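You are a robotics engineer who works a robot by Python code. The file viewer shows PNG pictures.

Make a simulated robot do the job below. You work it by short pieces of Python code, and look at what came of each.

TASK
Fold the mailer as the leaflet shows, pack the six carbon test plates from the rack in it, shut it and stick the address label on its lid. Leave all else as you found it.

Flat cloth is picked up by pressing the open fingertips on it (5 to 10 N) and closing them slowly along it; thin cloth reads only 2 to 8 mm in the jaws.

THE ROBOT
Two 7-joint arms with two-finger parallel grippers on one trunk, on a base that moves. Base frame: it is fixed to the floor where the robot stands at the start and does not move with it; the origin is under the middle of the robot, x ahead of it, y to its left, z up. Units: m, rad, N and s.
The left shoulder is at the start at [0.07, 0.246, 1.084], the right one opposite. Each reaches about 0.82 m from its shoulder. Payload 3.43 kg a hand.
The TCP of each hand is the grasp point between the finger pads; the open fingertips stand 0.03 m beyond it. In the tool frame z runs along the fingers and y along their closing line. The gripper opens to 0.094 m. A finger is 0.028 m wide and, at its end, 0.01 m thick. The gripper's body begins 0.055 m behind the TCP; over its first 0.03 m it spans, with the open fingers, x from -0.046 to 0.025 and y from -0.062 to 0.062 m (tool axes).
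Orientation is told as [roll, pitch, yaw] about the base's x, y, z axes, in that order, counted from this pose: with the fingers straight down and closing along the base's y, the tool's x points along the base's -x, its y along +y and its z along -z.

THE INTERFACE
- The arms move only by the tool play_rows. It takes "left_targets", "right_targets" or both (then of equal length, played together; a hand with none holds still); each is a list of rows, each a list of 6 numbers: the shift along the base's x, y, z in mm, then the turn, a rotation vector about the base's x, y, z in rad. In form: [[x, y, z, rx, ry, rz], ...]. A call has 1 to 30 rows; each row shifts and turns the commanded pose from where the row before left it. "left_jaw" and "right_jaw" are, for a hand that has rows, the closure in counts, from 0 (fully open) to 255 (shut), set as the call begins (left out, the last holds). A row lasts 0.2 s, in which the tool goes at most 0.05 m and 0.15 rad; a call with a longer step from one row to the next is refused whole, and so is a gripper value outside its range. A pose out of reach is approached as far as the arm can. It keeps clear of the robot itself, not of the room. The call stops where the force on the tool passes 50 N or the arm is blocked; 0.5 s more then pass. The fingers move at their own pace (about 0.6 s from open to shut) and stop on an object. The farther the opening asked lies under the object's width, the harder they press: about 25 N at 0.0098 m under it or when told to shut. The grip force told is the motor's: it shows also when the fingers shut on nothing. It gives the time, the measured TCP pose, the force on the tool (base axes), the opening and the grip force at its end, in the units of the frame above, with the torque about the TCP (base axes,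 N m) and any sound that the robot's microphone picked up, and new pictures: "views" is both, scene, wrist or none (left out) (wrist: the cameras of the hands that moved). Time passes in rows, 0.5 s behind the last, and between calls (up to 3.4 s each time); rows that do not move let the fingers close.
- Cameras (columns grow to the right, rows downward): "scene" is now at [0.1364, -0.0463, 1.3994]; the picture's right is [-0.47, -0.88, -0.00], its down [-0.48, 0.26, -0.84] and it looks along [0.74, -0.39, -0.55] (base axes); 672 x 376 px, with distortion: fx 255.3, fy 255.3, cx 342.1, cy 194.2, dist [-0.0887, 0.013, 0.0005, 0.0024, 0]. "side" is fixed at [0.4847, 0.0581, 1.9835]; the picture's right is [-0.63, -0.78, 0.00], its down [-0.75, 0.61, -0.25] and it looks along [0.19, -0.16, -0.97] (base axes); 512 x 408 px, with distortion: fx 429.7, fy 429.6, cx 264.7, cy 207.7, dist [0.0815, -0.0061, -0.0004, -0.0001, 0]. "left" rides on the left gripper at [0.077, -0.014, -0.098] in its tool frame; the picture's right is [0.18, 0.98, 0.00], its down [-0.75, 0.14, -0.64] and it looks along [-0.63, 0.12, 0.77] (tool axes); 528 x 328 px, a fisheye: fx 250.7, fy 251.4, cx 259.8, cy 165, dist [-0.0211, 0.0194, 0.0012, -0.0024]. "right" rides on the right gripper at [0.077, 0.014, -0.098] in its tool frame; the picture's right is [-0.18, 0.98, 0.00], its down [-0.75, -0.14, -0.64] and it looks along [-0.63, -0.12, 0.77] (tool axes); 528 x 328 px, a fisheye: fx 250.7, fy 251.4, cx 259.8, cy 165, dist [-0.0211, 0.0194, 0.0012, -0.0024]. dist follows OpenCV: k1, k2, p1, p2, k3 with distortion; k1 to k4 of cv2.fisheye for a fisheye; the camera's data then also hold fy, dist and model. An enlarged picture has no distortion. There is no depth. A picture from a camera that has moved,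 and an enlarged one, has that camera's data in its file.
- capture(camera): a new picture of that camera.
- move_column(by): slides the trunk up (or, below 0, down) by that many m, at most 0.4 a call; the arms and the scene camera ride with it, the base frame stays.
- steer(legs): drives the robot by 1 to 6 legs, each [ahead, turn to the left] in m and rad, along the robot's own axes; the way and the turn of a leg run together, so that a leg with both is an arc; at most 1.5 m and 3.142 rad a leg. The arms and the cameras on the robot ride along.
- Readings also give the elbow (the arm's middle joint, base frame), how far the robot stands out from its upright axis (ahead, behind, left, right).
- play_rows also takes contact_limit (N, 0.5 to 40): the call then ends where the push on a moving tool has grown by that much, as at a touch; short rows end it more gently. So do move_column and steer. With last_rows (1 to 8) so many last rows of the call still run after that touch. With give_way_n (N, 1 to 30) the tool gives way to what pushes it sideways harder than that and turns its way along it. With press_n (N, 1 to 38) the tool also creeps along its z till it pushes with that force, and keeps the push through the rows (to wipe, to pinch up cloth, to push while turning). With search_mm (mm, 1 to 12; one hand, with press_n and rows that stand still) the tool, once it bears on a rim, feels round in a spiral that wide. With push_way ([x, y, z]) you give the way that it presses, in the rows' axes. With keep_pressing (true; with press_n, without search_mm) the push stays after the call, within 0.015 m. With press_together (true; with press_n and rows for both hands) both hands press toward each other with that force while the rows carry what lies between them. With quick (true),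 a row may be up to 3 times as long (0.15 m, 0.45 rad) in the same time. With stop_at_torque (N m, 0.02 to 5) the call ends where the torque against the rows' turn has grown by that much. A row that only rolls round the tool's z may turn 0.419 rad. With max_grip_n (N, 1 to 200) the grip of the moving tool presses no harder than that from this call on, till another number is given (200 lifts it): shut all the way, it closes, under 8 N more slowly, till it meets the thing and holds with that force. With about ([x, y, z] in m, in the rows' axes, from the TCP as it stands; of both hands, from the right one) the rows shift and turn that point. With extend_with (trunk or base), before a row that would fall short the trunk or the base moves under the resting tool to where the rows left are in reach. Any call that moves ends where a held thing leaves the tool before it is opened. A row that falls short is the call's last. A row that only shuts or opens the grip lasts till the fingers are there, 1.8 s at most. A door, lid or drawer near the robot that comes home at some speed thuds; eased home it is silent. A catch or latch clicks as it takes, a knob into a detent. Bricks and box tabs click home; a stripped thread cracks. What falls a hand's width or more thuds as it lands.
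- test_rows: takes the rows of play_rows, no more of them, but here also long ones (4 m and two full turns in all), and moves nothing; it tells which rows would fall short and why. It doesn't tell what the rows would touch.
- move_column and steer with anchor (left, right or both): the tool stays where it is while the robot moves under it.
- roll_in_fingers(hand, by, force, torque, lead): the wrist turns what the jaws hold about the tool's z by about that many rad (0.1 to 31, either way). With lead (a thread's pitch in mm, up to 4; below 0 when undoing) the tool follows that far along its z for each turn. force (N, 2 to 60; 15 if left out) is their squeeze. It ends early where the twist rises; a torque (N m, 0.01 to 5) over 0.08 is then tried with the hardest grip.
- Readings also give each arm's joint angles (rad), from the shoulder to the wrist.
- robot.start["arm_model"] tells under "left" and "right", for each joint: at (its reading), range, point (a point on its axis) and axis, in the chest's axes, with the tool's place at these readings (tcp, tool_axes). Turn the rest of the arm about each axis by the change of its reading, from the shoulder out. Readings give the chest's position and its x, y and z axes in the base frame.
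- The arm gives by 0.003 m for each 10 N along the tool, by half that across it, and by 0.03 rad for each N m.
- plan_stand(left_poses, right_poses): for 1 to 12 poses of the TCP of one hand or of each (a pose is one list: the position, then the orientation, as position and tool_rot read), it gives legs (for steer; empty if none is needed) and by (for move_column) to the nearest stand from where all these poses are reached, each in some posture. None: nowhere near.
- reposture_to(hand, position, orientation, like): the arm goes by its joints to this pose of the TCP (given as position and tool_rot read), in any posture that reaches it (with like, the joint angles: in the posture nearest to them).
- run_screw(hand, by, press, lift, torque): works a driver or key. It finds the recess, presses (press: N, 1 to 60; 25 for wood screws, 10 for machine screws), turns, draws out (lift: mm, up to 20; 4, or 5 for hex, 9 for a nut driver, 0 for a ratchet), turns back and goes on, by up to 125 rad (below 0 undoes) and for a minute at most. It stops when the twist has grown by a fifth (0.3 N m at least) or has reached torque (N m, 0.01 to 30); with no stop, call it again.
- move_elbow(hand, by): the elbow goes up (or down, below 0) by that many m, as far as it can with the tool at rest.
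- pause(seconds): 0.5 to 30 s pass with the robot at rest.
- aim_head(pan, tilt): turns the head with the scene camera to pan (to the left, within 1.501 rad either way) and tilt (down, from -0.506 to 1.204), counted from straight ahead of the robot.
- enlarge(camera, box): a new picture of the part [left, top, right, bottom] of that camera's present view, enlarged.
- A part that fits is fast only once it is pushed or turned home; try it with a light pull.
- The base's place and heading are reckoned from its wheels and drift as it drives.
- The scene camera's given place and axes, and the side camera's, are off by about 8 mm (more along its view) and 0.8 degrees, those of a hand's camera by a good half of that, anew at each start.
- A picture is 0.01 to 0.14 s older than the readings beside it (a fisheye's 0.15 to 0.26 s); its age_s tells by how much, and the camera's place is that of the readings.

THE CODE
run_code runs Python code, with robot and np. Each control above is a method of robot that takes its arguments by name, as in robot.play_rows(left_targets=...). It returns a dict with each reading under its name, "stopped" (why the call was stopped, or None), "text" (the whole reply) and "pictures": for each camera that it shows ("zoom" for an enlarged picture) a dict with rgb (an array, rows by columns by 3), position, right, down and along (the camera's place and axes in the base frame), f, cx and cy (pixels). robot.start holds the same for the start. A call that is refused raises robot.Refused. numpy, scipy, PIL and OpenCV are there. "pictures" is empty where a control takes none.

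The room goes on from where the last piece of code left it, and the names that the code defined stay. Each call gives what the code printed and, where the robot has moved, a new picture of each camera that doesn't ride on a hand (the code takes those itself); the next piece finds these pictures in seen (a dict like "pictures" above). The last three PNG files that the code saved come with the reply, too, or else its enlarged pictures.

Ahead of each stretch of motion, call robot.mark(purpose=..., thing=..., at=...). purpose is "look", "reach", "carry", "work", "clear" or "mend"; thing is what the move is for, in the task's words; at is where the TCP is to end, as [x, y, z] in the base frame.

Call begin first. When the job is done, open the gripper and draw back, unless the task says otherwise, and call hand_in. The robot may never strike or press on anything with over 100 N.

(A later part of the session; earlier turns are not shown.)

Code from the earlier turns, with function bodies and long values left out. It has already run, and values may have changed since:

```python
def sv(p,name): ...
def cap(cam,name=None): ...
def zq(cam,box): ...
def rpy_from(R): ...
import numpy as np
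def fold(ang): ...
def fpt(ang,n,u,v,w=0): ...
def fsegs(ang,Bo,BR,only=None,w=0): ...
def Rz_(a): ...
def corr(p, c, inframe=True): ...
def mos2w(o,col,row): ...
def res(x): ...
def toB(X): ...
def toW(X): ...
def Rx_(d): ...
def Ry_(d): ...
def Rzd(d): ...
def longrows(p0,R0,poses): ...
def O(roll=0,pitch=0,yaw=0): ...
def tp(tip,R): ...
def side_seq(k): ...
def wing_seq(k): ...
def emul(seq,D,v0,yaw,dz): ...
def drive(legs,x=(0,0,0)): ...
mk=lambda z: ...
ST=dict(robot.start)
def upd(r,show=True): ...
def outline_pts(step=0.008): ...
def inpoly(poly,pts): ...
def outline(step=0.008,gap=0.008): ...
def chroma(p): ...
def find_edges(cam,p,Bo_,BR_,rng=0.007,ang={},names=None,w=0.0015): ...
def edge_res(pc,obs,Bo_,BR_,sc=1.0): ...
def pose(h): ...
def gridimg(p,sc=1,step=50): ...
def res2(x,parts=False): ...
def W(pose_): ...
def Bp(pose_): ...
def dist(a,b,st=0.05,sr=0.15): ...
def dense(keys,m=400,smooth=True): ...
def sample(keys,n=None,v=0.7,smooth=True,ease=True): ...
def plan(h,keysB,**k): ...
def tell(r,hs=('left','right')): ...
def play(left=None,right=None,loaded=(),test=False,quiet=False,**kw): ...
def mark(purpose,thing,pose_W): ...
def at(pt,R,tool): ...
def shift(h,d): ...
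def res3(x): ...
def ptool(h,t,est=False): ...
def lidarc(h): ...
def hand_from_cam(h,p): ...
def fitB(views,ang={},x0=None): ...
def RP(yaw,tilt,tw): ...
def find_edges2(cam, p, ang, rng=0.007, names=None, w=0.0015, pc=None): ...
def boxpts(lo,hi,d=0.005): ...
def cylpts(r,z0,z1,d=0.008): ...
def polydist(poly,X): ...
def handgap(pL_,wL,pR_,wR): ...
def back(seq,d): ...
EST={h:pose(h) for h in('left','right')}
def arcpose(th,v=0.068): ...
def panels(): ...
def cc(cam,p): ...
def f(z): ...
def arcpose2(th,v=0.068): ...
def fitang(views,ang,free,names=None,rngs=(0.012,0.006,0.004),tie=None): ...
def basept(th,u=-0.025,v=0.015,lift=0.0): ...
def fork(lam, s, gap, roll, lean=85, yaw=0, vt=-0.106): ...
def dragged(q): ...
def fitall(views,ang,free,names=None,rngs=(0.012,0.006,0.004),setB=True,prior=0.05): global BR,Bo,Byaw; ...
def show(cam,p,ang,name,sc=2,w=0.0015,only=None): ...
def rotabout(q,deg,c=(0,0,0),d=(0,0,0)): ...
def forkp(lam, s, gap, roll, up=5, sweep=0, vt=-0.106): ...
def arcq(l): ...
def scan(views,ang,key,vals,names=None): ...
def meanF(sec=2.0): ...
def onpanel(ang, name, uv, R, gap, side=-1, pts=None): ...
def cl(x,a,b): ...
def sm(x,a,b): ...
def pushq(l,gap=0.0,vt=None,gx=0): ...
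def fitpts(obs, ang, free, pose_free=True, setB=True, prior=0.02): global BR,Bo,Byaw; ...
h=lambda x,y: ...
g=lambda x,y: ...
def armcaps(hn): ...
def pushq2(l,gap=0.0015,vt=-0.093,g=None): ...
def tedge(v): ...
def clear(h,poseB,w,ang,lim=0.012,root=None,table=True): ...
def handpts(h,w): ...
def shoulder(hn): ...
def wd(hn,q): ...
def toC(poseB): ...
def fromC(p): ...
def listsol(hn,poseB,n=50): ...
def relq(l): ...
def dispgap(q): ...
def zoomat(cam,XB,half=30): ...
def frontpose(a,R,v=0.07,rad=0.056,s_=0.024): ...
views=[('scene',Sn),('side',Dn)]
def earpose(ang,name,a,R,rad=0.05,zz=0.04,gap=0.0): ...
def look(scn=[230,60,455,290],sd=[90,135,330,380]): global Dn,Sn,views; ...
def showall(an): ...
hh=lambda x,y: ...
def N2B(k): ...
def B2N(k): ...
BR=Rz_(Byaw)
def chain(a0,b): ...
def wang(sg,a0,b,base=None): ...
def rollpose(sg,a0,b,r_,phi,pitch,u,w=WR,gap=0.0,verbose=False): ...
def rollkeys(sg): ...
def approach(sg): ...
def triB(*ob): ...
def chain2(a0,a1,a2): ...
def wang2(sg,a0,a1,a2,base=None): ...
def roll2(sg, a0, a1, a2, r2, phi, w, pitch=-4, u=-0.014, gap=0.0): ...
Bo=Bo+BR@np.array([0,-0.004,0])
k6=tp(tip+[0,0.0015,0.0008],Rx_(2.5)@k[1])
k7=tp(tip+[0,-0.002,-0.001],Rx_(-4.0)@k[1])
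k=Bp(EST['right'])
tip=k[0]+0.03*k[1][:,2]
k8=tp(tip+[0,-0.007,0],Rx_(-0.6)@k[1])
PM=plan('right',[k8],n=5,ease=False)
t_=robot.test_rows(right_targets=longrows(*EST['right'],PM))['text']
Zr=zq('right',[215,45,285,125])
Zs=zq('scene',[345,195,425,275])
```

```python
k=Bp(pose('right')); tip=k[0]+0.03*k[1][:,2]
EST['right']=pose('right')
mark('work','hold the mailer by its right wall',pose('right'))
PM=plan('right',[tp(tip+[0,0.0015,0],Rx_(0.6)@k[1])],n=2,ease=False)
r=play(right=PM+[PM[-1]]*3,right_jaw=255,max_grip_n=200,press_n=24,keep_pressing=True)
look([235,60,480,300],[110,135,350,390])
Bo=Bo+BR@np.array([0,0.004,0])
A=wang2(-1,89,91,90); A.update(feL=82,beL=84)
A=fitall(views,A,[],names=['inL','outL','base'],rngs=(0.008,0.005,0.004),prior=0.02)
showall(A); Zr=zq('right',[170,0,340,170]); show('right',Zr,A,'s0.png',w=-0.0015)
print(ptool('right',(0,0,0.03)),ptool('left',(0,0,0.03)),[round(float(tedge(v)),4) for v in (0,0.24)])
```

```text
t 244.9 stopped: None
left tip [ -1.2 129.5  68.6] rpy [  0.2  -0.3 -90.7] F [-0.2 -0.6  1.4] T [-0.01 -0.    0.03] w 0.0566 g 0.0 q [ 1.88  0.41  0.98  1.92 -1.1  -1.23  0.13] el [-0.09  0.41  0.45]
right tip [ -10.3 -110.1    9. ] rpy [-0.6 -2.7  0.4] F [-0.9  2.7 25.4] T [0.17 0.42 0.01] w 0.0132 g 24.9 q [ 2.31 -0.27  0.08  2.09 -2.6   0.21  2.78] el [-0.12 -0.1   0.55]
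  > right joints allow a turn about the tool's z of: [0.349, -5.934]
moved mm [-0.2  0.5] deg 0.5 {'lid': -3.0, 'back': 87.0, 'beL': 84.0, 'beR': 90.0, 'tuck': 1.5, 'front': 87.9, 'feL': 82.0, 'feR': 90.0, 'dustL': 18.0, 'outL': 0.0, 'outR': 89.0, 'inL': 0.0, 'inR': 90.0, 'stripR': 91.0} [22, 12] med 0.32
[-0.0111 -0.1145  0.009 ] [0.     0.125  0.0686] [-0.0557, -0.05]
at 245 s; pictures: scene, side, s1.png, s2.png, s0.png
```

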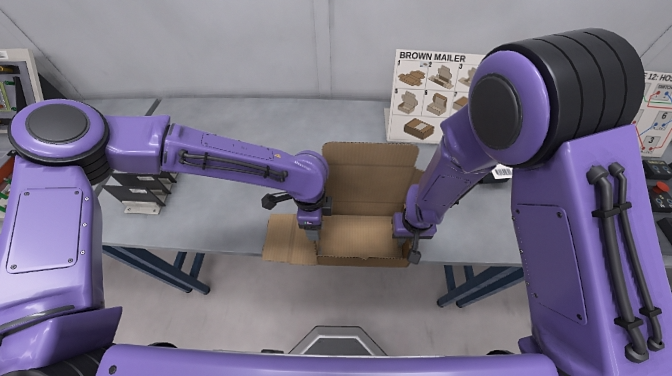

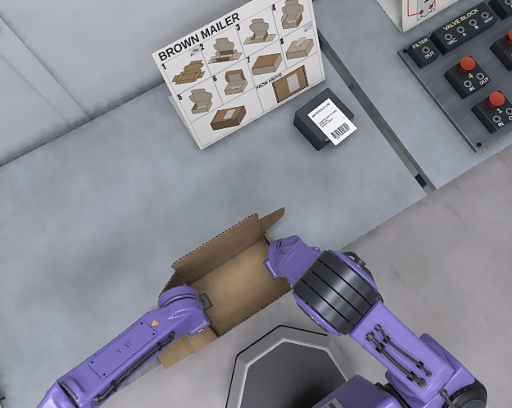

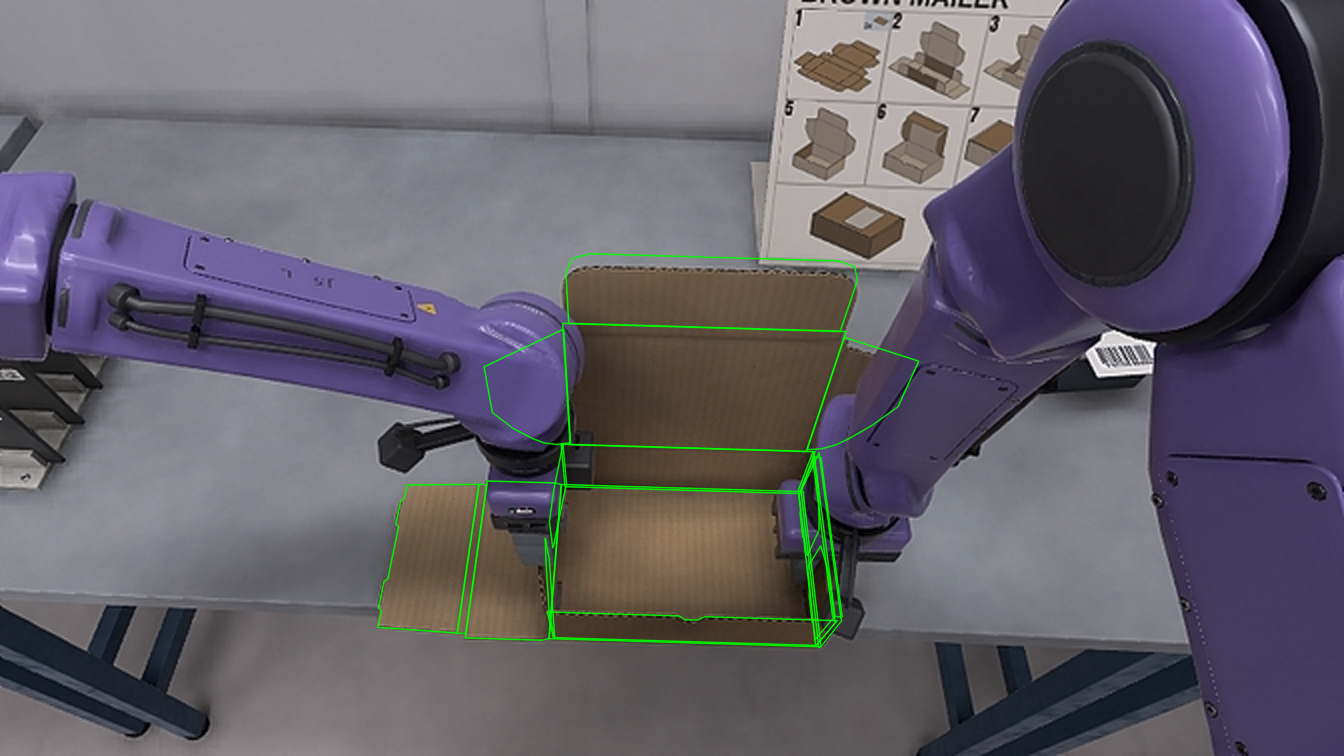

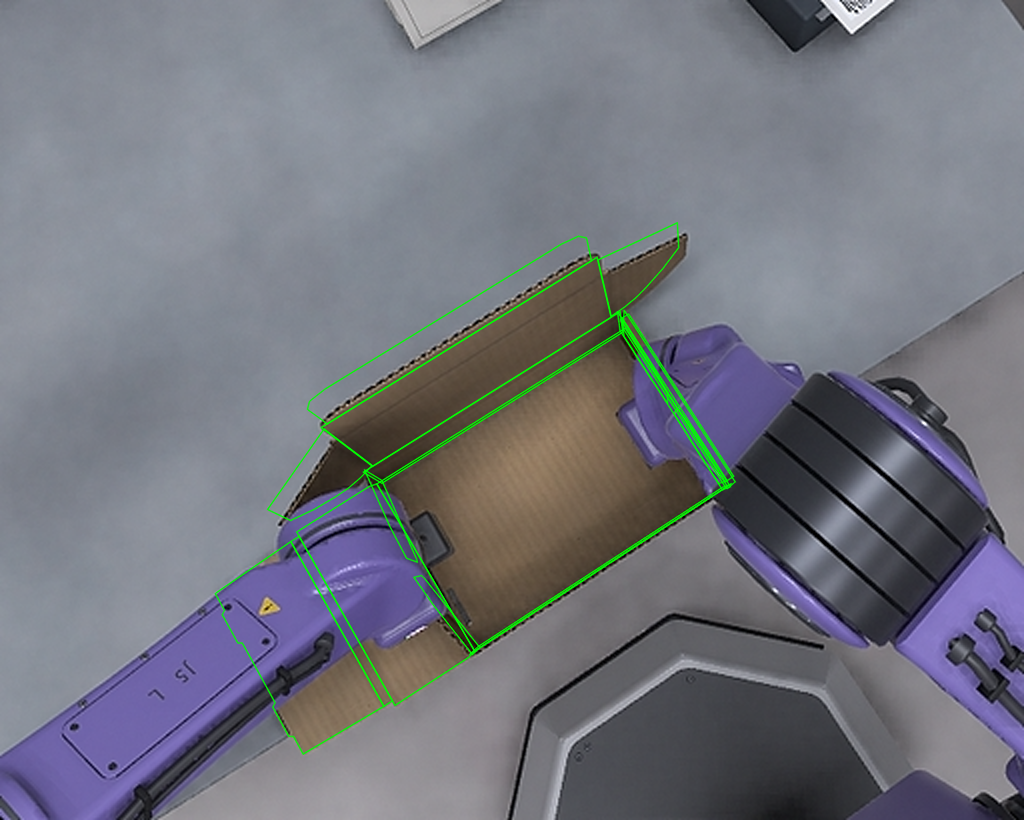

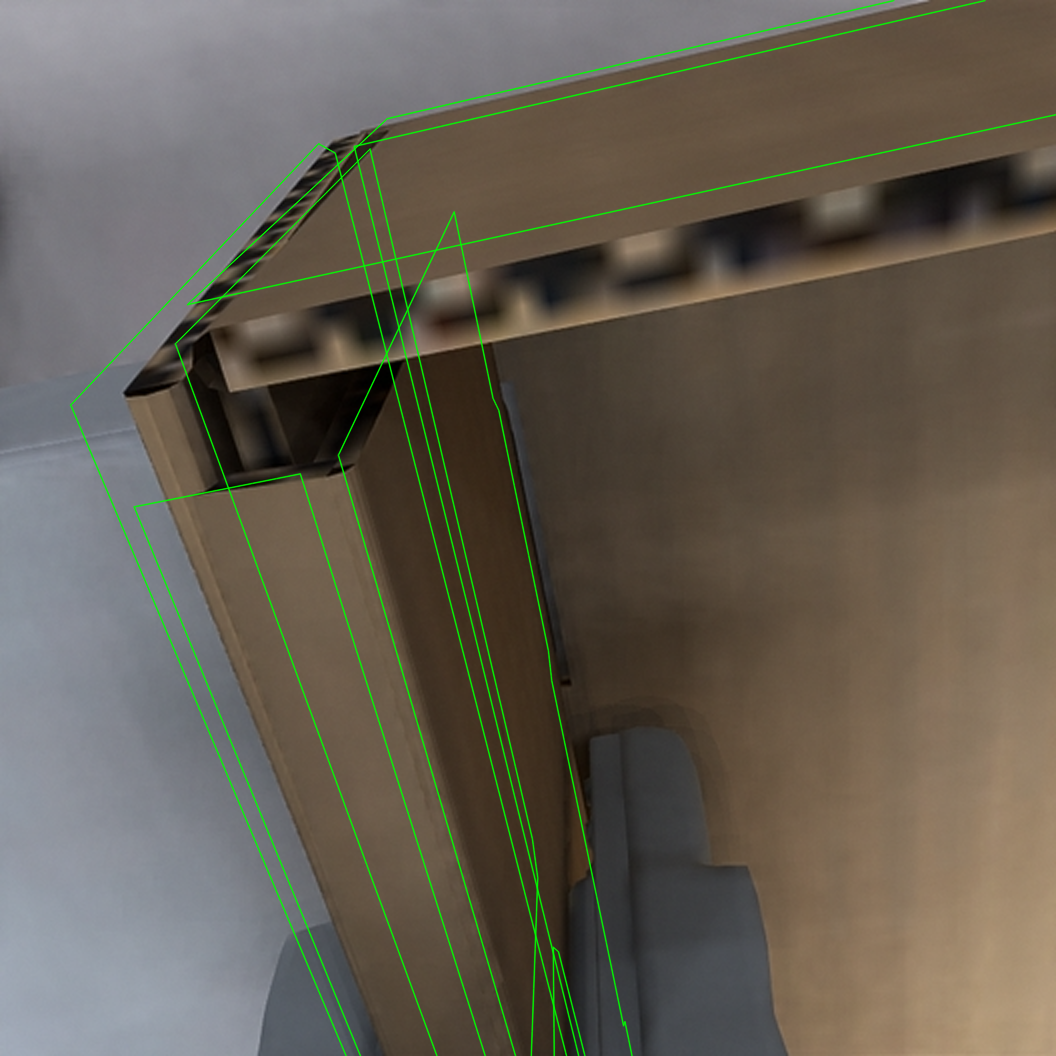

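```python
A.update(front=89,back=89,lid=-1.5,feL=84,beL=88)
W2=0.068; sg=1
EST['left']=pose('left')
kD=[tp((0.0,0.110,0.0668),O(0,0,-90)),tp((-0.002,0.110,0.083),O(0,0,-90))]
PD=plan('left',kD,n=5,smooth=False)
k0=rollpose(1,0,0,0.040,45,-35,-0.059,w=W2,gap=0.019)
kAp=[tp((-0.015,0.135,0.102),O(-10,-4,-74)),tp((-0.05,0.20,0.095),O(-30,-17,-35)),tp((-0.088,0.25,0.055),O(-42,-30,-8)),tp((-0.104,0.262,0.005),O(-45,-35)),(k0[0]+[-0.030,0,0.012],k0[1]),(k0[0]+[-0.014,0,0.0],k0[1]),k0]
PAp=sample([PD[-1]]+[W(k) for k in kAp],n=22)
pRh=Bp(pose('right'))
for q in PAp:
    k=Bp(q); print(((k[0]+0.03*k[1][:,2])*1000).round(0),clear('left',k,W2,A,lim=0.016),wd('left',k))
cfA=[(0,0,0.040,-35,-0.059,0.011),(20,4,0.041,-35,-0.059,0.004),(40,8,0.046,-33,-0.057,0),(58,8,0.048,-25,-0.044,0),(76,8,0.050,-15,-0.018,0),(90,16,0.051,-8,-0.003,0),(90,32,0.051,-5,0.0,0)]
KAl=[rollpose(1,a0,b,r_,45,pt,u_,w=W2,gap=g_) for a0,b,r_,pt,u_,g_ in cfA]
for c_,k in zip(cfA,KAl): print(c_[:2],((k[0]+0.03*k[1][:,2])*1000).round(0),clear('left',k,W2,wang(1,*c_[:2]),lim=0.014),wd('left',k),handgap(k,W2,pRh,0.013))
cfB=[(89.5,46,1,0.042,44),(88.5,61,1,0.042,41),(88,78,2,0.042,37)]
KBl=[roll2(1,*c_,W2) for c_ in cfB]
cfC=[((88.5,74,18,0.042,33),0.060),((89,78,29,0.042,29),0.055),((89,80,42,0.043,24),0.051),((89,83,54,0.044,16),0.043),((89,84,67,0.046,8),0.035)]
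KCl=[roll2(1,*c_,w_) for c_,w_ in cfC]
for (c_,w_),k in zip([(c_,W2) for c_ in cfB]+cfC,KBl+KCl): print(c_,((k[0]+0.03*k[1][:,2])*1000).round(0),clear('left',k,w_,wang2(1,*c_[:3]),lim=0.012),wd('left',k),handgap(k,w_,pRh,0.013))
kE_=tp((-0.012,0.1125+0.0175,0.027),O(2,-3,0))
rest=[W(k) for k in KAl[1:]+KBl+KCl+[kE_]]
rows=longrows(*EST['left'],[PD[-1]]+PAp[1::2]+rest); print(len(rows),robot.test_rows(left_targets=rows)['text'])
```

```text
[ -4. 114.  87.] {'f-:feL': 15.0} 0.402
[ -7. 120.  93.] {} 0.387
[-11. 128. 100.] {} 0.369
[-16. 136. 102.] {} 0.352
[-20. 145. 102.] {} 0.339
[-25. 153. 102.] {} 0.325
[-29. 161. 101.] {} 0.312
[-34. 170. 100.] {} 0.3
[-38. 178.  99.] {} 0.287
[-43. 187.  98.] {} 0.276
[-47. 196.  96.] {} 0.265
[-53. 204.  94.] {} 0.256
[-59. 213.  90.] {} 0.25
[-65. 223.  85.] {} 0.246
[-72. 232.  78.] {} 0.245
[-79. 240.  69.] {} 0.246
[-87. 249.  57.] {} 0.251
[-97. 257.  36.] {} 0.265
[-104.  262.    2.] {} 0.294
[-102.  264.  -34.] {} 0.327
[-87. 264. -57.] {'f-:inL': 15.3} 0.353
[-70. 264. -57.] {'f+:table': 10.3, 'f-:table': 9.0, 'f-:inL': 1.3} 0.36
(0, 0) [-70. 264. -49.] {'f+:table': 10.3, 'f-:table': 9.0, 'f-:inL': -1.2} 0.353 314
(20, 4) [-70. 259.   3.] {'f+:table': 10.1, 'f-:inL': -1.4} 0.308 294
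(40, 8) [-69. 237.  49.] {'f-:inL': -0.6} 0.269 265
(58, 8) [-57. 217.  85.] {'f-:inL': 0.0} 0.261 242
(76, 8) [-32. 178.  99.] {'f-:inL': 0.0} 0.296 203
(90, 16) [-17. 137. 100.] {'f-:inL': 0.0} 0.331 164
(90, 32) [-14. 122.  94.] {'f-:inL': 0.0} 0.347 150
(89.5, 46, 1, 0.042, 44) [-14. 109.  85.] {'f+:feL': 10.8, 'f-:inL': 0.0} 0.355 136
(88.5, 61, 1, 0.042, 41) [-14. 104.  77.] {'f+:feL': 6.3, 'f+:outL': 7.8, 'f-:inL': 0.0} 0.357 130
(88, 78, 2, 0.042, 37) [-14. 100.  65.] {'f+:feL': 3.8, 'f+:beL': 10.3, 'f+:outL': 5.3, 'f-:inL': 0.0} 0.361 125
(88.5, 74, 18, 0.042, 33) [-14.  96.  61.] {'f+:feL': -1.4, 'f+:beL': 5.6, 'f+:outL': -0.2, 'f-:inL': 0.0} 0.363 124
(89, 78, 29, 0.042, 29) [-14.  95.  52.] {'f+:feL': -1.5, 'f+:beL': 4.4, 'f+:outL': -1.5, 'f-:inL': 0.0} 0.368 126
(89, 80, 42, 0.043, 24) [-14.  97.  43.] {'f+:feL': -1.4, 'f+:beL': 5.0, 'f+:outL': 0.0, 'f-:inL': 0.0} 0.372 131
(89, 83, 54, 0.044, 16) [-14. 101.  38.] {'f+:feL': -1.5, 'f+:beL': 5.3, 'f+:outL': 0.8, 'f+:stripL': 11.6, 'f-:inL': 0.0} 0.379 133
(89, 84, 67, 0.046, 8) [-14. 105.  32.] {'f+:feL': -1.4, 'f+:beL': 5.6, 'f+:outL': 1.6, 'f+:stripL': 7.0, 'f-:inL': 0.0} 0.39 123
27 left hand would fall short: row 8, 9, 10 (row 8: joint 4 at its end (1 is at the shoulder); short by 0.014 m and 0.105 rad; another posture of the arm reaches the last pose; with extend_with the robot looks for a place from which the rows are in reach)
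at 245 s; pictures: scene, side
```

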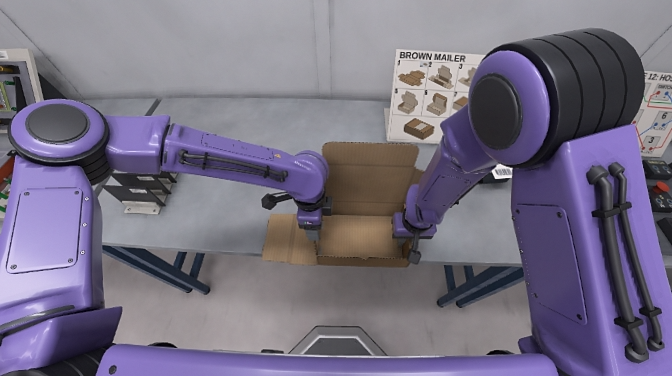

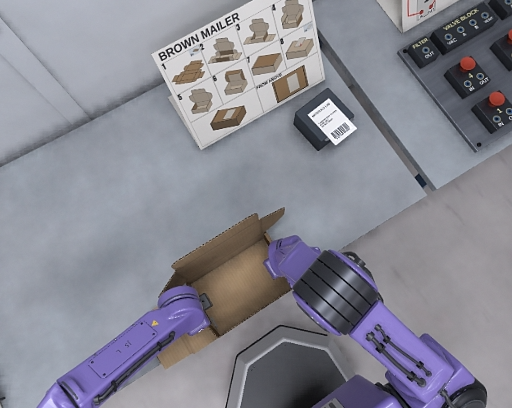

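```python
kAp=[tp((-0.010,0.138,0.100),O(-12,0,-72)),tp((-0.030,0.205,0.082),O(-33,-1,-33)),tp((-0.078,0.258,0.058),O(-45,-8,-6)),tp((-0.106,0.266,0.006),O(-45,-24)),(k0[0]+[-0.030,0,0.012],k0[1]),(k0[0]+[-0.014,0,0.0],k0[1]),k0]
PAp=sample([PD[-1]]+[W(k) for k in kAp],n=22)
for q in PAp:
    k=Bp(q); print(((k[0]+0.03*k[1][:,2])*1000).round(0),clear('left',k,W2,A,lim=0.018),wd('left',k))
cfC=[(88.5,74,18,0.042,31),(89,78,29,0.042,25),(89,80,42,0.042,19),(89,83,54,0.042,12),(89,84,67,0.042,7),(88.5,82,83,0.042,2),(88,72,103,0.042,-1)]
KCl=[roll2(1,*c_,W2) for c_ in cfC]
for c_,k in zip(cfC,KCl): print(c_,((k[0]+k[1]@np.array([0,-W2/2,0.03]))*1000).round(1),clear('left',k,W2,wang2(1,*c_[:3]),lim=0.012),wd('left',k))
kE_=at((-0.014,0.1125,0.0335),O(2.5,-3,0),(0,-W2/2,0.03))
rest=[W(k) for k in KAl[1:]+KBl+KCl+[kE_]]
rows=longrows(*EST['left'],[PD[-1]]+PAp[1::2]+rest); print(len(rows),robot.test_rows(left_targets=rows)['text'])
```

```text
[ -3. 114.  86.] {'f+:beL': 15.1, 'f-:feL': 15.1, 'body:dustL': 17.1} 0.405
[ -5. 120.  92.] {'body:dustL': 16.2} 0.395
[ -7. 128.  97.] {} 0.383
[-10. 137. 100.] {'body:dustL': 17.5} 0.371
[-13. 146. 100.] {'body:dustL': 13.5} 0.365
[-15. 155.  98.] {} 0.36
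[-18. 165.  96.] {} 0.355
[-20. 174.  93.] {} 0.35
[-23. 184.  89.] {} 0.347
[-26. 194.  86.] {} 0.343
[-30. 204.  82.] {} 0.339
[-36. 216.  79.] {} 0.335
[-45. 229.  75.] {} 0.33
[-56. 242.  71.] {} 0.324
[-68. 252.  65.] {} 0.319
[-79. 258.  57.] {} 0.314
[-92. 262.  42.] {} 0.3
[-104.  265.   20.] {} 0.296
[-105.  266.   -5.] {} 0.307
[-101.  265.  -37.] {'f-:inL': 16.2} 0.331
[-87. 264. -57.] {'f-:inL': 15.4} 0.353
[-70. 264. -57.] {'f+:table': 10.3, 'f-:table': 9.0, 'f-:inL': 1.3} 0.36
(88.5, 74, 18, 0.042, 31) [-14.   70.9  77. ] {'f+:feL': 5.8, 'f+:outL': 7.9, 'f-:inL': 0.0} 0.363
(89, 78, 29, 0.042, 25) [-14.   71.2  65.1] {'f+:feL': 9.3, 'f+:outL': 12.0, 'f-:inL': 0.0} 0.367
(89, 80, 42, 0.042, 19) [-14.   75.   54.4] {'f-:inL': 0.0} 0.372
(89, 83, 54, 0.042, 12) [-14.   81.4  45. ] {'f-:inL': 0.0} 0.378
(89, 84, 67, 0.042, 7) [-14.   89.4  38.3] {'f-:inL': 0.0} 0.383
(88.5, 82, 83, 0.042, 2) [-14.   99.1  34.3] {'f-:stripL': 10.7, 'f-:inL': 0.0} 0.387
(88, 72, 103, 0.042, -1) [-14.  107.   33.9] {'f-:feL': 11.3, 'f-:beL': 10.1, 'f-:outL': 11.0, 'f-:stripL': 6.0, 'f-:inL': 0.0} 0.388
29 every row is in reach
at 245 s; pictures: scene, side
```

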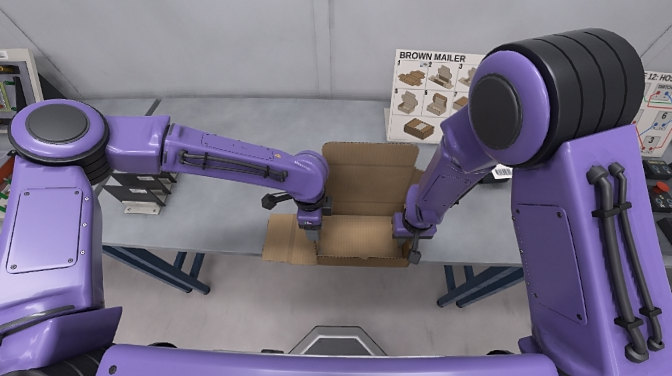

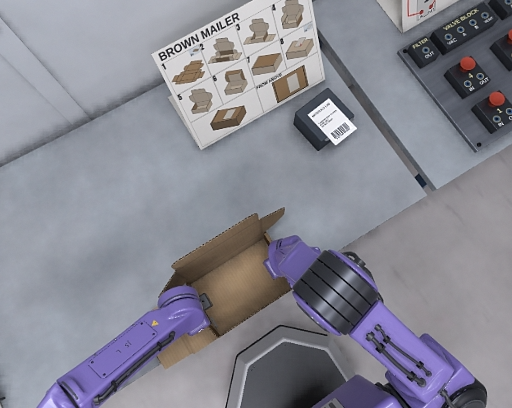

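```python
mark('clear','left ears',PD[-1])
r=play(left=PD,loaded=('left',),quiet=True)
EST['left']=pose('left')
kAp[0]=tp((-0.018,0.138,0.100),O(-12,0,-72)); kAp[1]=tp((-0.036,0.205,0.082),O(-33,-1,-33))
PAp=plan('left',kAp,n=22)
mark('reach','left side wall',PAp[-1])
r=play(left=PAp,left_jaw=69,max_grip_n=200)
look([235,60,480,300],[110,135,350,390])
A=fitall(views,A,['back','lid','dustL'],names=['inL','outL','base','tuck','dustL','dustR'],rngs=(0.008,0.005,0.004),prior=0.02)
showall(A); sv(cap('left'),'s0.png')
print(clear('left',Bp(pose('left')),ST['left_width'],A))
```

```text
left err mm [ 1.1  0.2 -0.7] [-0.27 -0.1  -0.2 ]
t 252.8 stopped: None
left tip [-69.4 264.2 -57.9] rpy [-51.  -23.9  26.3] F [ 0.6 -0.2 -0.6] T [ 0.01 -0.02 -0.01] w 0.0686 g 0.1 q [ 2.48  2.03 -0.31  2.12 -2.01 -0.13  0.55] el [-0.41  0.56  0.25]
right tip [  -9.1 -114.2    8.1] rpy [-0.5 -2.8 -0.2] F [ 0.2  4.3 20.5] T [ 0.16 -0.58  0.04] w 0.0132 g 25.3 q [ 2.31 -0.26  0.09  2.09 -2.62  0.19  2.8 ] el [-0.12 -0.1   0.55]
  > left joints allow a turn about the tool's z of: [4.363, -2.793]
moved mm [ 0.1 -0. ] deg 0.13 {'lid': -8.2, 'back': 93.4, 'beL': 88.0, 'beR': 90.0, 'tuck': 1.5, 'front': 89.0, 'feL': 84.0, 'feR': 90.0, 'dustL': 16.4, 'outL': 0.0, 'outR': 89.0, 'inL': 0.0, 'inR': 90.0, 'stripR': 91.0} [72, 48] med 0.31
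{'f+:table': 9.0, 'f-:table': 8.0, 'f-:inL': 0.6}
at 253 s; pictures: scene, side, s1.png, s2.png, s0.png
```

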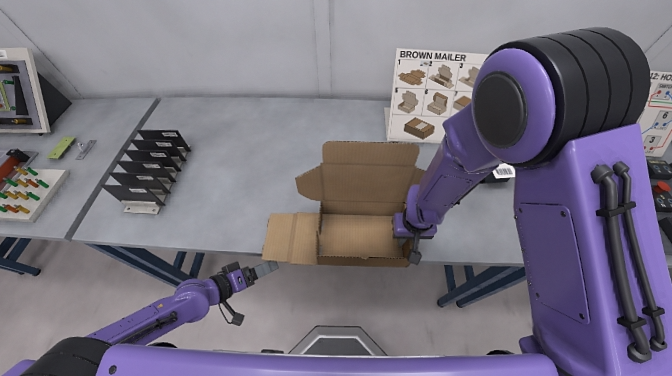

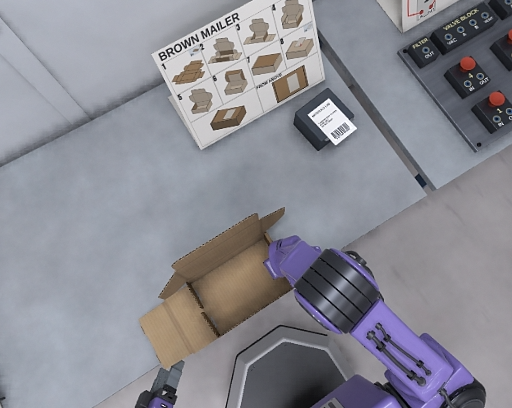

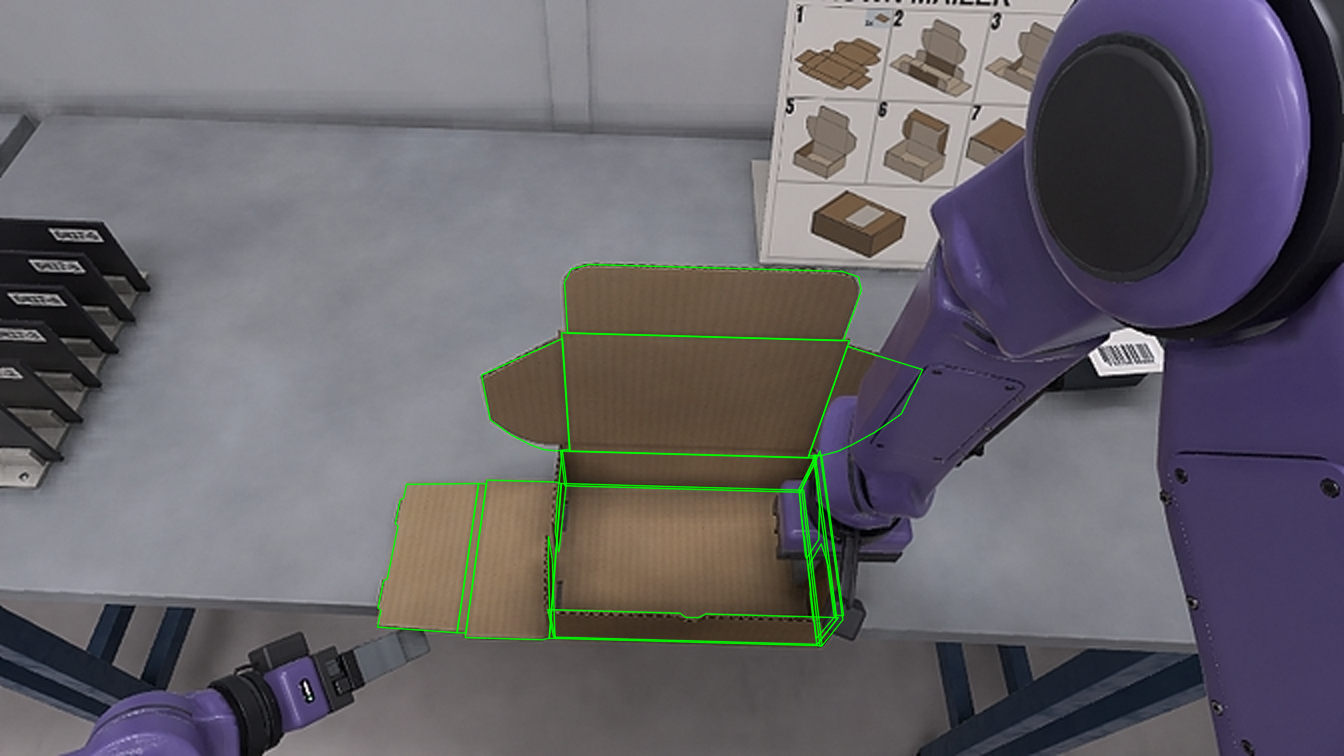

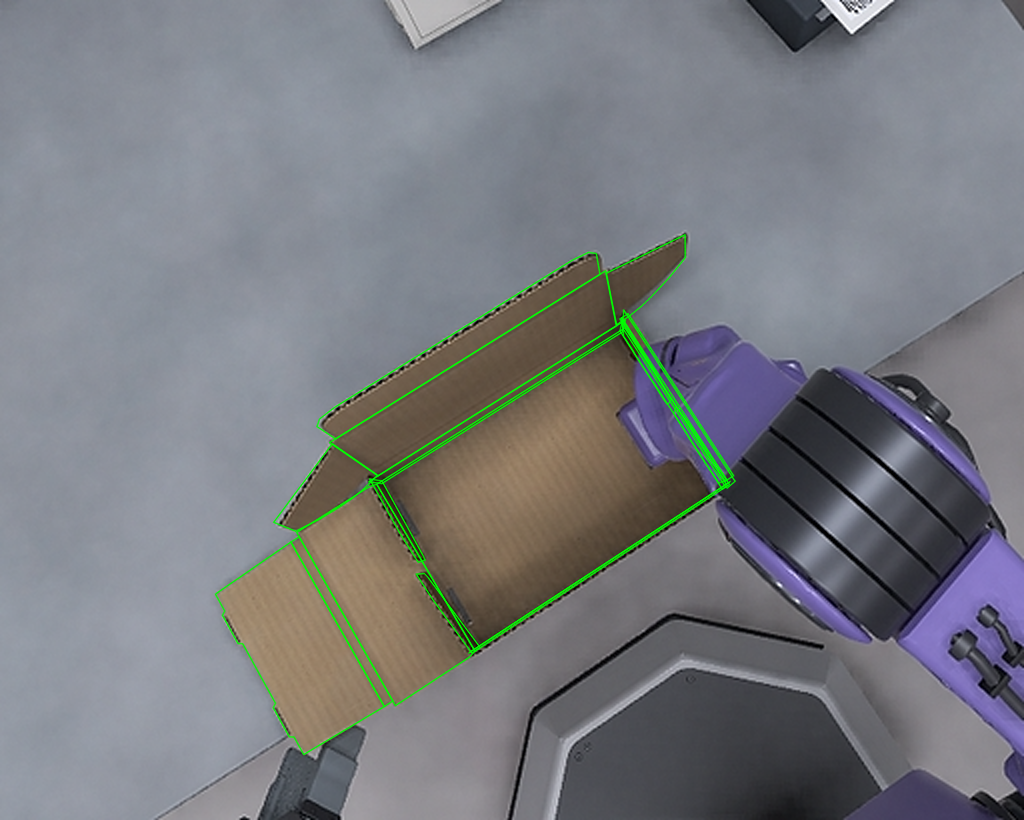

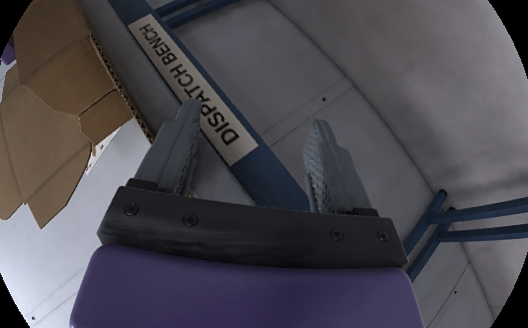

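```python
A.update(back=88.5,lid=-2)
A=fitall(views,A,['lid','dustL','dustR','tuck'],names=['inL','outL','base','tuck','dustL','dustR'],rngs=(0.006,0.004),prior=0.02)
P_,T_=fold(A); D_=np.array([fpt(A,'dustL',x,y,0.0015) for x,y in P_['dustL']['poly']]); print((D_*1000).round(1))
print('radius',np.hypot(D_[:,1]-0.1183,D_[:,2]).round(3),'polar',np.degrees(np.arctan2(D_[:,2],D_[:,1]-0.1183)).round(0))
Zd=zq('side',[225,255,290,305]); show('side',Zd,A,'s0.png')
Zs=zq('scene',[290,160,340,225]); show('scene',Zs,A,'s1.png')
```

```text
moved mm [0.1 0.3] deg 0.03 {'lid': -1.3, 'back': 88.5, 'beL': 88.0, 'beR': 90.0, 'tuck': 0.6, 'front': 89.0, 'feL': 84.0, 'feR': 90.0, 'dustL': 18.5, 'outL': 0.0, 'outR': 89.0, 'inL': 0.0, 'inR': 90.0, 'stripR': 91.0, 'dustR': 4.6} [73, 45] med 0.25
[[ 76.9 106.2  75.4]
 [ 73.  118.2  77.6]
 [ 69.8 128.7  83.8]
 [ 67.1 138.3  94.1]
 [ 63.2 152.7 113.5]
 [ 59.8 166.6 139. ]
 [ 62.5 166.6 193.5]
 [ 83.8 106.2 215.7]]
radius [0.076 0.078 0.084 0.096 0.119 0.147 0.199 0.216] polar [99. 90. 83. 78. 73. 71. 76. 93.]
at 253 s; pictures: s0.png, s1.png
```

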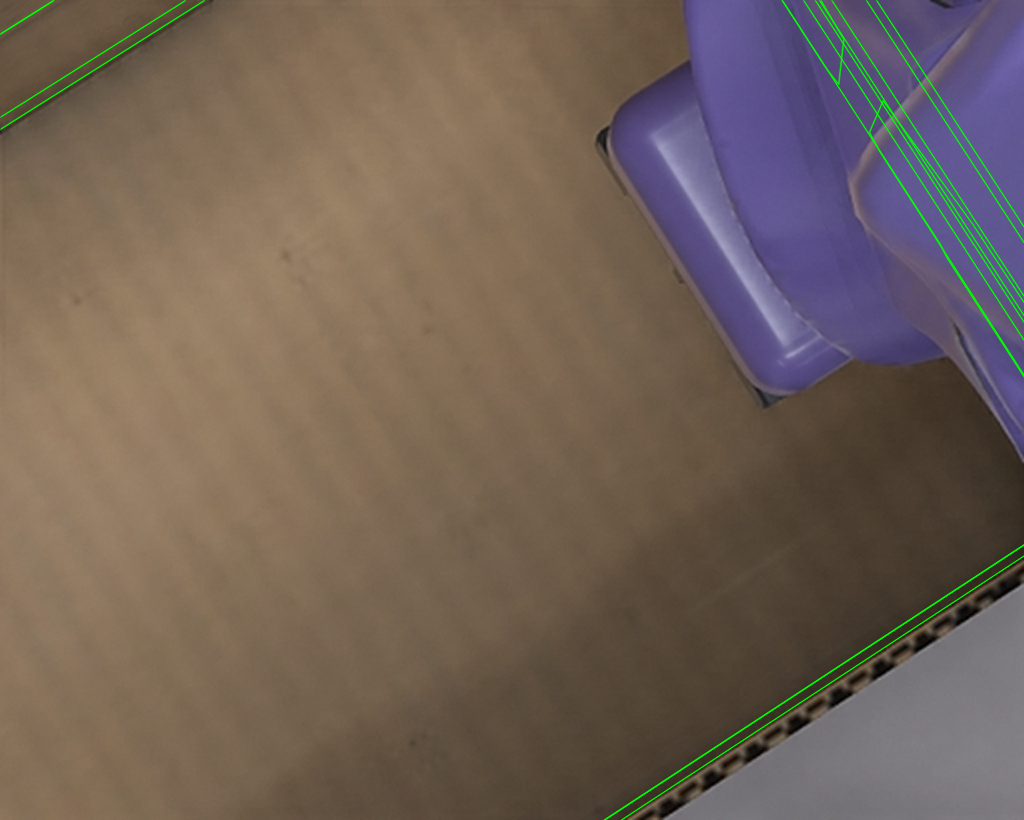

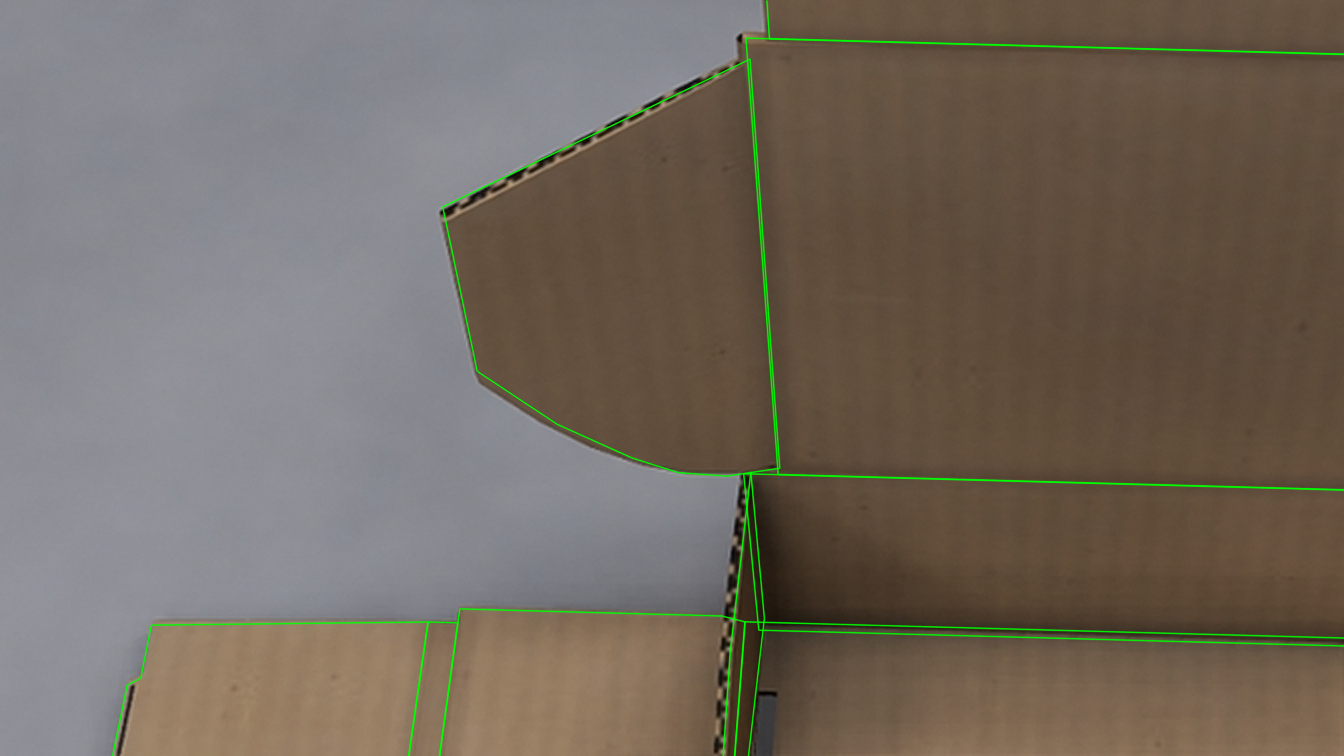

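```python
EST['left']=pose('left')
UCL=(-0.014,-(W2/2+0.010),0.03)
kM1=[(k0[0]+[-0.022,0,0.002],k0[1]),(k0[0]+[-0.033,0.001,0.025],O(-45,-32)),tp((-0.105,0.266,0.010),O(-45,-22)),tp((-0.075,0.258,0.062),O(-46,-9)),tp((-0.015,0.215,0.112),O(-48,-10)),at((0.052,0.153,0.163),O(-50,-14),UCL)]
kM2=[at((0.082,0.154,0.164),O(-50,-15),UCL),at((0.106,0.150,0.164),O(-50,-17),UCL),at((0.126,0.142,0.164),O(-50,-18),UCL)]
PM1=plan('left',kM1,n=13); PM2=sample([PM1[-1]]+[W(k) for k in kM2],n=5)
for q in PM1:
    k=Bp(q); print(((k[0]+0.03*k[1][:,2])*1000).round(0),clear('left',k,W2,A,lim=0.016),wd('left',k))
for k,d_ in zip(kM2,(0,-25,-48)):
    an=dict(A); an.update(dustL=d_,lid=-4); print(clear('left',k,W2,an,lim=0.02))
play(left=PM1+PM2,test=True)
```

```text
[-82. 264. -57.] {'f-:inL': 10.6} 0.353
[-101.  264.  -46.] {} 0.335
[-106.  265.  -21.] {} 0.313
[-106.  266.    1.] {} 0.301
[-102.  265.   22.] {} 0.295
[-90. 263.  42.] {} 0.3
[-75. 258.  62.] {} 0.312
[-56. 248.  82.] {} 0.314
[-37. 233.  99.] {} 0.318
[-16. 216. 111.] {} 0.328
[  8. 200. 120.] {} 0.339
[ 27. 186. 125.] {} 0.35
[ 38. 179. 127.] {'f-:dustL': 10.4} 0.357
{'f-:dustL': 2.8}
{'f-:dustL': -0.3}
{'f-:dustL': -1.2}
18 rows: every row is in reach
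at 253 s; pictures: scene, side
```

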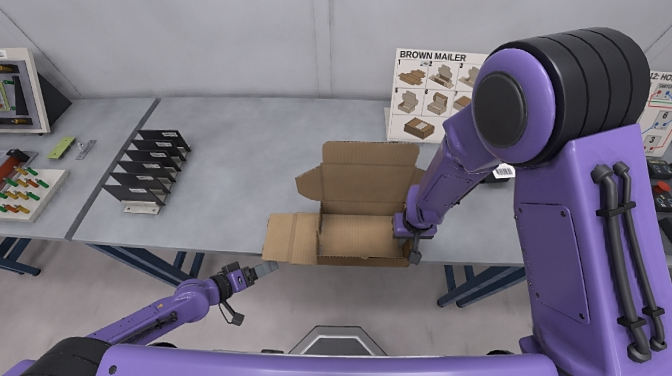

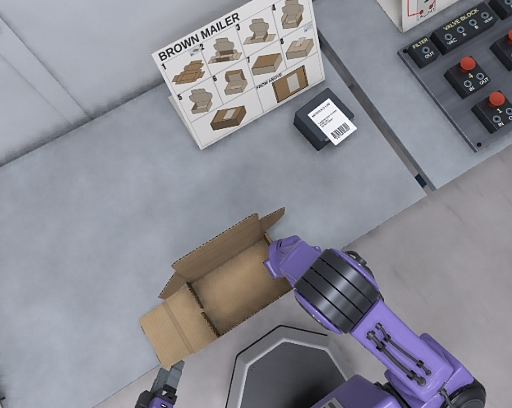

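```python
PM=PM1[:-1]+sample([PM1[-2]]+[W(k) for k in [kM1[-1]]+kM2],n=7)
mark('mend','left dust flap (out of the side wall\'s way)',PM[-1])
r=play(left=PM,loaded=('left',))
r=meanF(2.5)
look([235,60,480,300],[110,135,350,390])
an=dict(A); an.update(dustL=-45,lid=-4)
an=scan(views,an,'lid',list(range(-20,2,1)),['tuck','dustR'])
an=scan(views,an,'dustL',list(range(-60,0,3)),['dustL'])
an=fitall(views,an,['lid','dustL'],names=['inL','outL','base','tuck','dustL','dustR'],rngs=(0.006,0.004),prior=0.02,setB=False)
showall(an)
```

```text
t 257.2 stopped: None
left tip [110.  167.  127.7] rpy [-51.2 -11.6  13.6] F [-1.5  1.6  1. ] T [-0.04 -0.05 -0.04] w 0.0686 g 0.0 q [ 1.72  1.    1.03  1.9  -0.8  -0.41  0.55] el [-0.17  0.54  0.4 ]
right tip [ -11.3 -115.3    5.3] rpy [-0.6 -3.  -0.6] F [ 0.1  2.1 21.3] T [ 0.17  0.17 -0.14] w 0.0132 g 24.6 q [ 2.29 -0.26  0.08  2.09 -2.61  0.18  2.8 ] el [-0.12 -0.1   0.55]
  > left joints allow a turn about the tool's z of: [3.84, -4.014]
t 259.7 {'left': array([-1.6945,  0.6398,  0.57  ]), 'right': array([-0.2269,  2.0073, 22.59  ])}
lid -16 [16, 20, 33, 43, 51, 34, 16, 19, 13, 11, 6, 3, 2, 2, 2, 1, 1, 1, 1, 1, 1, 1]
dustL -27 [5, 6, 6, 7, 7, 8, 9, 10, 12, 9, 11, 14, 2, 0, 0, 0, 0, 0, 0, 0]
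moved mm [ 3.7 -1.9] deg -0.22 {'lid': -14.9, 'back': 88.5, 'beL': 88.0, 'beR': 90.0, 'tuck': 0.6, 'front': 89.0, 'feL': 84.0, 'feR': 90.0, 'dustL': -23.2, 'outL': 0.0, 'outR': 89.0, 'inL': 0.0, 'inR': 90.0, 'stripR': 91.0, 'dustR': 4.6} [70, 70] med 0.43
at 260 s; pictures: scene, side, s1.png, s2.png
```

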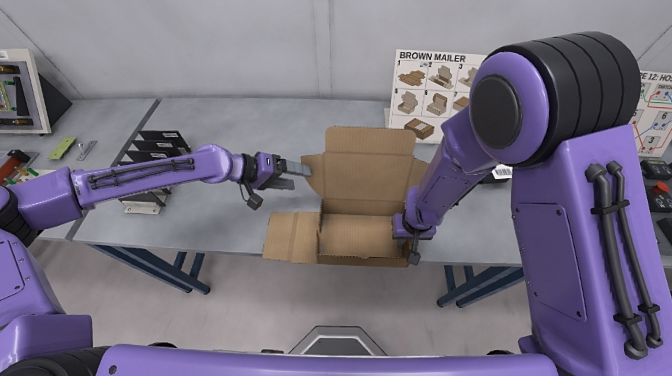

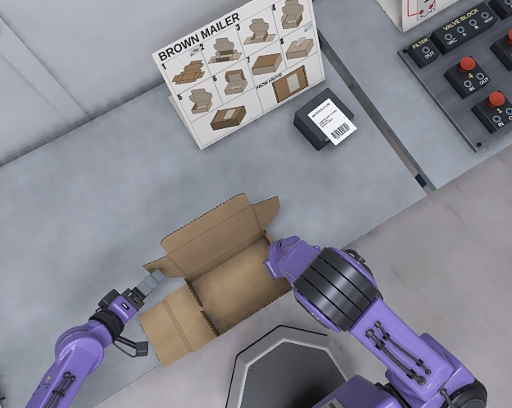

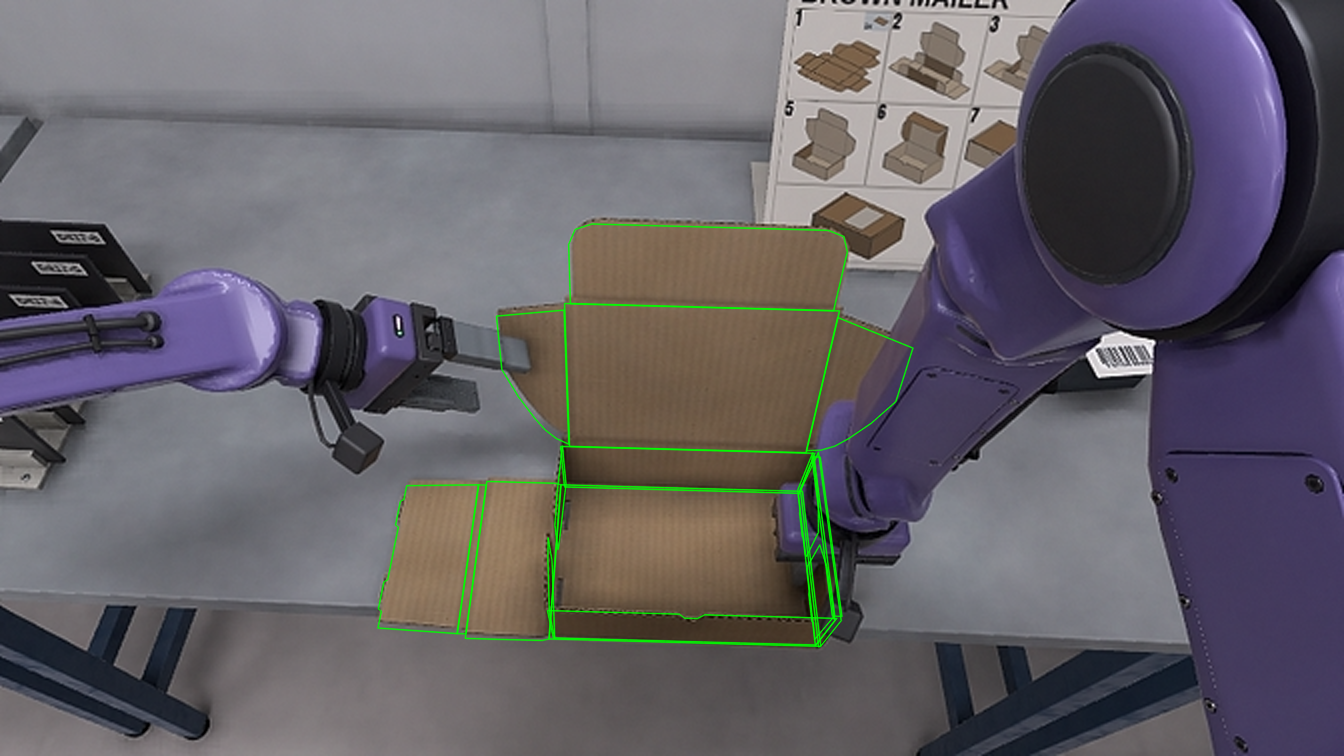

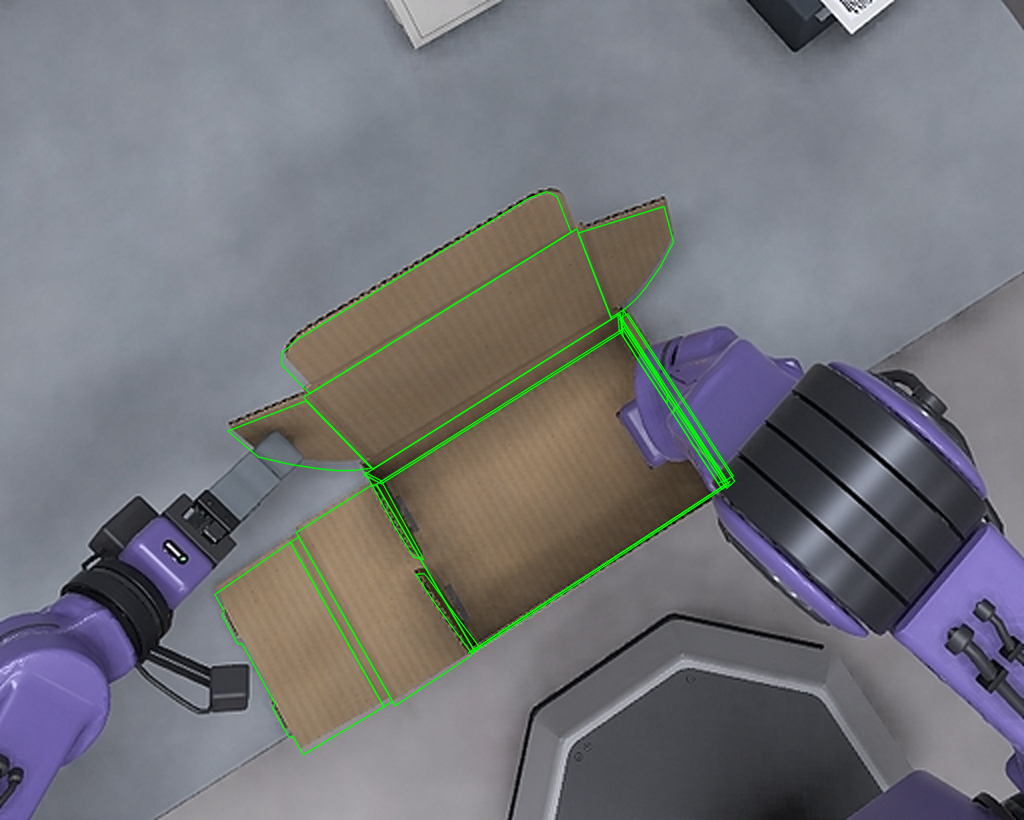

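```python
k=at((0.146,0.136,0.160),O(-50,-19),UCL)
PM=plan('left',[k],n=3)
r=play(left=PM,loaded=('left',))
r=meanF(2.5)
look([235,60,480,300],[110,135,350,390])
an=scan(views,an,'lid',list(range(-30,-8,1)),['tuck','dustR'])
an=scan(views,an,'dustL',list(range(-60,-10,3)),['dustL'])
an=fitall(views,an,['lid','dustL'],names=['inL','outL','base','tuck','dustL','dustR'],rngs=(0.006,0.004),prior=0.02,setB=False)
showall(an)
```

```text
t 260.9 stopped: None
left tip [129.  159.6 123.7] rpy [-51.5 -12.3  14.4] F [-2.4  0.3 -1.3] T [ 0.02 -0.02 -0.1 ] w 0.0685 g 0.1 q [ 1.69  0.95  1.06  1.83 -0.78 -0.4   0.52] el [-0.16  0.53  0.39]
right tip [ -11.  -114.7    5.9] rpy [-0.6 -3.  -1.2] F [ 0.1  1.4 18.9] T [ 0.1  -0.59 -0.43] w 0.0135 g 24.8 q [ 2.29 -0.26  0.08  2.08 -2.6   0.18  2.81] el [-0.12 -0.11  0.55]
  > left joints allow a turn about the tool's z of: [3.84, -4.014]
t 263.4 {'left': array([-2.8911,  0.1546, -0.29  ]), 'right': array([ 0.2172,  0.9171, 22.52  ])}
lid -22 [6, 6, 9, 13, 18, 21, 25, 28, 30, 30, 12, 0, 1, 2, 3, 5, 7, 8, 8, 7, 7, 3]
dustL -42 [2, 1, 2, 3, 3, 3, 5, 2, 0, 0, 0, 0, 0, 0, 0, 0, 0]
moved mm [ 7.9 -2.4] deg -1.21 {'lid': -18.8, 'back': 88.5, 'beL': 88.0, 'beR': 90.0, 'tuck': 0.6, 'front': 89.0, 'feL': 84.0, 'feR': 90.0, 'dustL': -33.5, 'outL': 0.0, 'outR': 89.0, 'inL': 0.0, 'inR': 90.0, 'stripR': 91.0, 'dustR': 4.6} [51, 44] med 0.4
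at 263 s; pictures: scene, side, s1.png, s2.png
```

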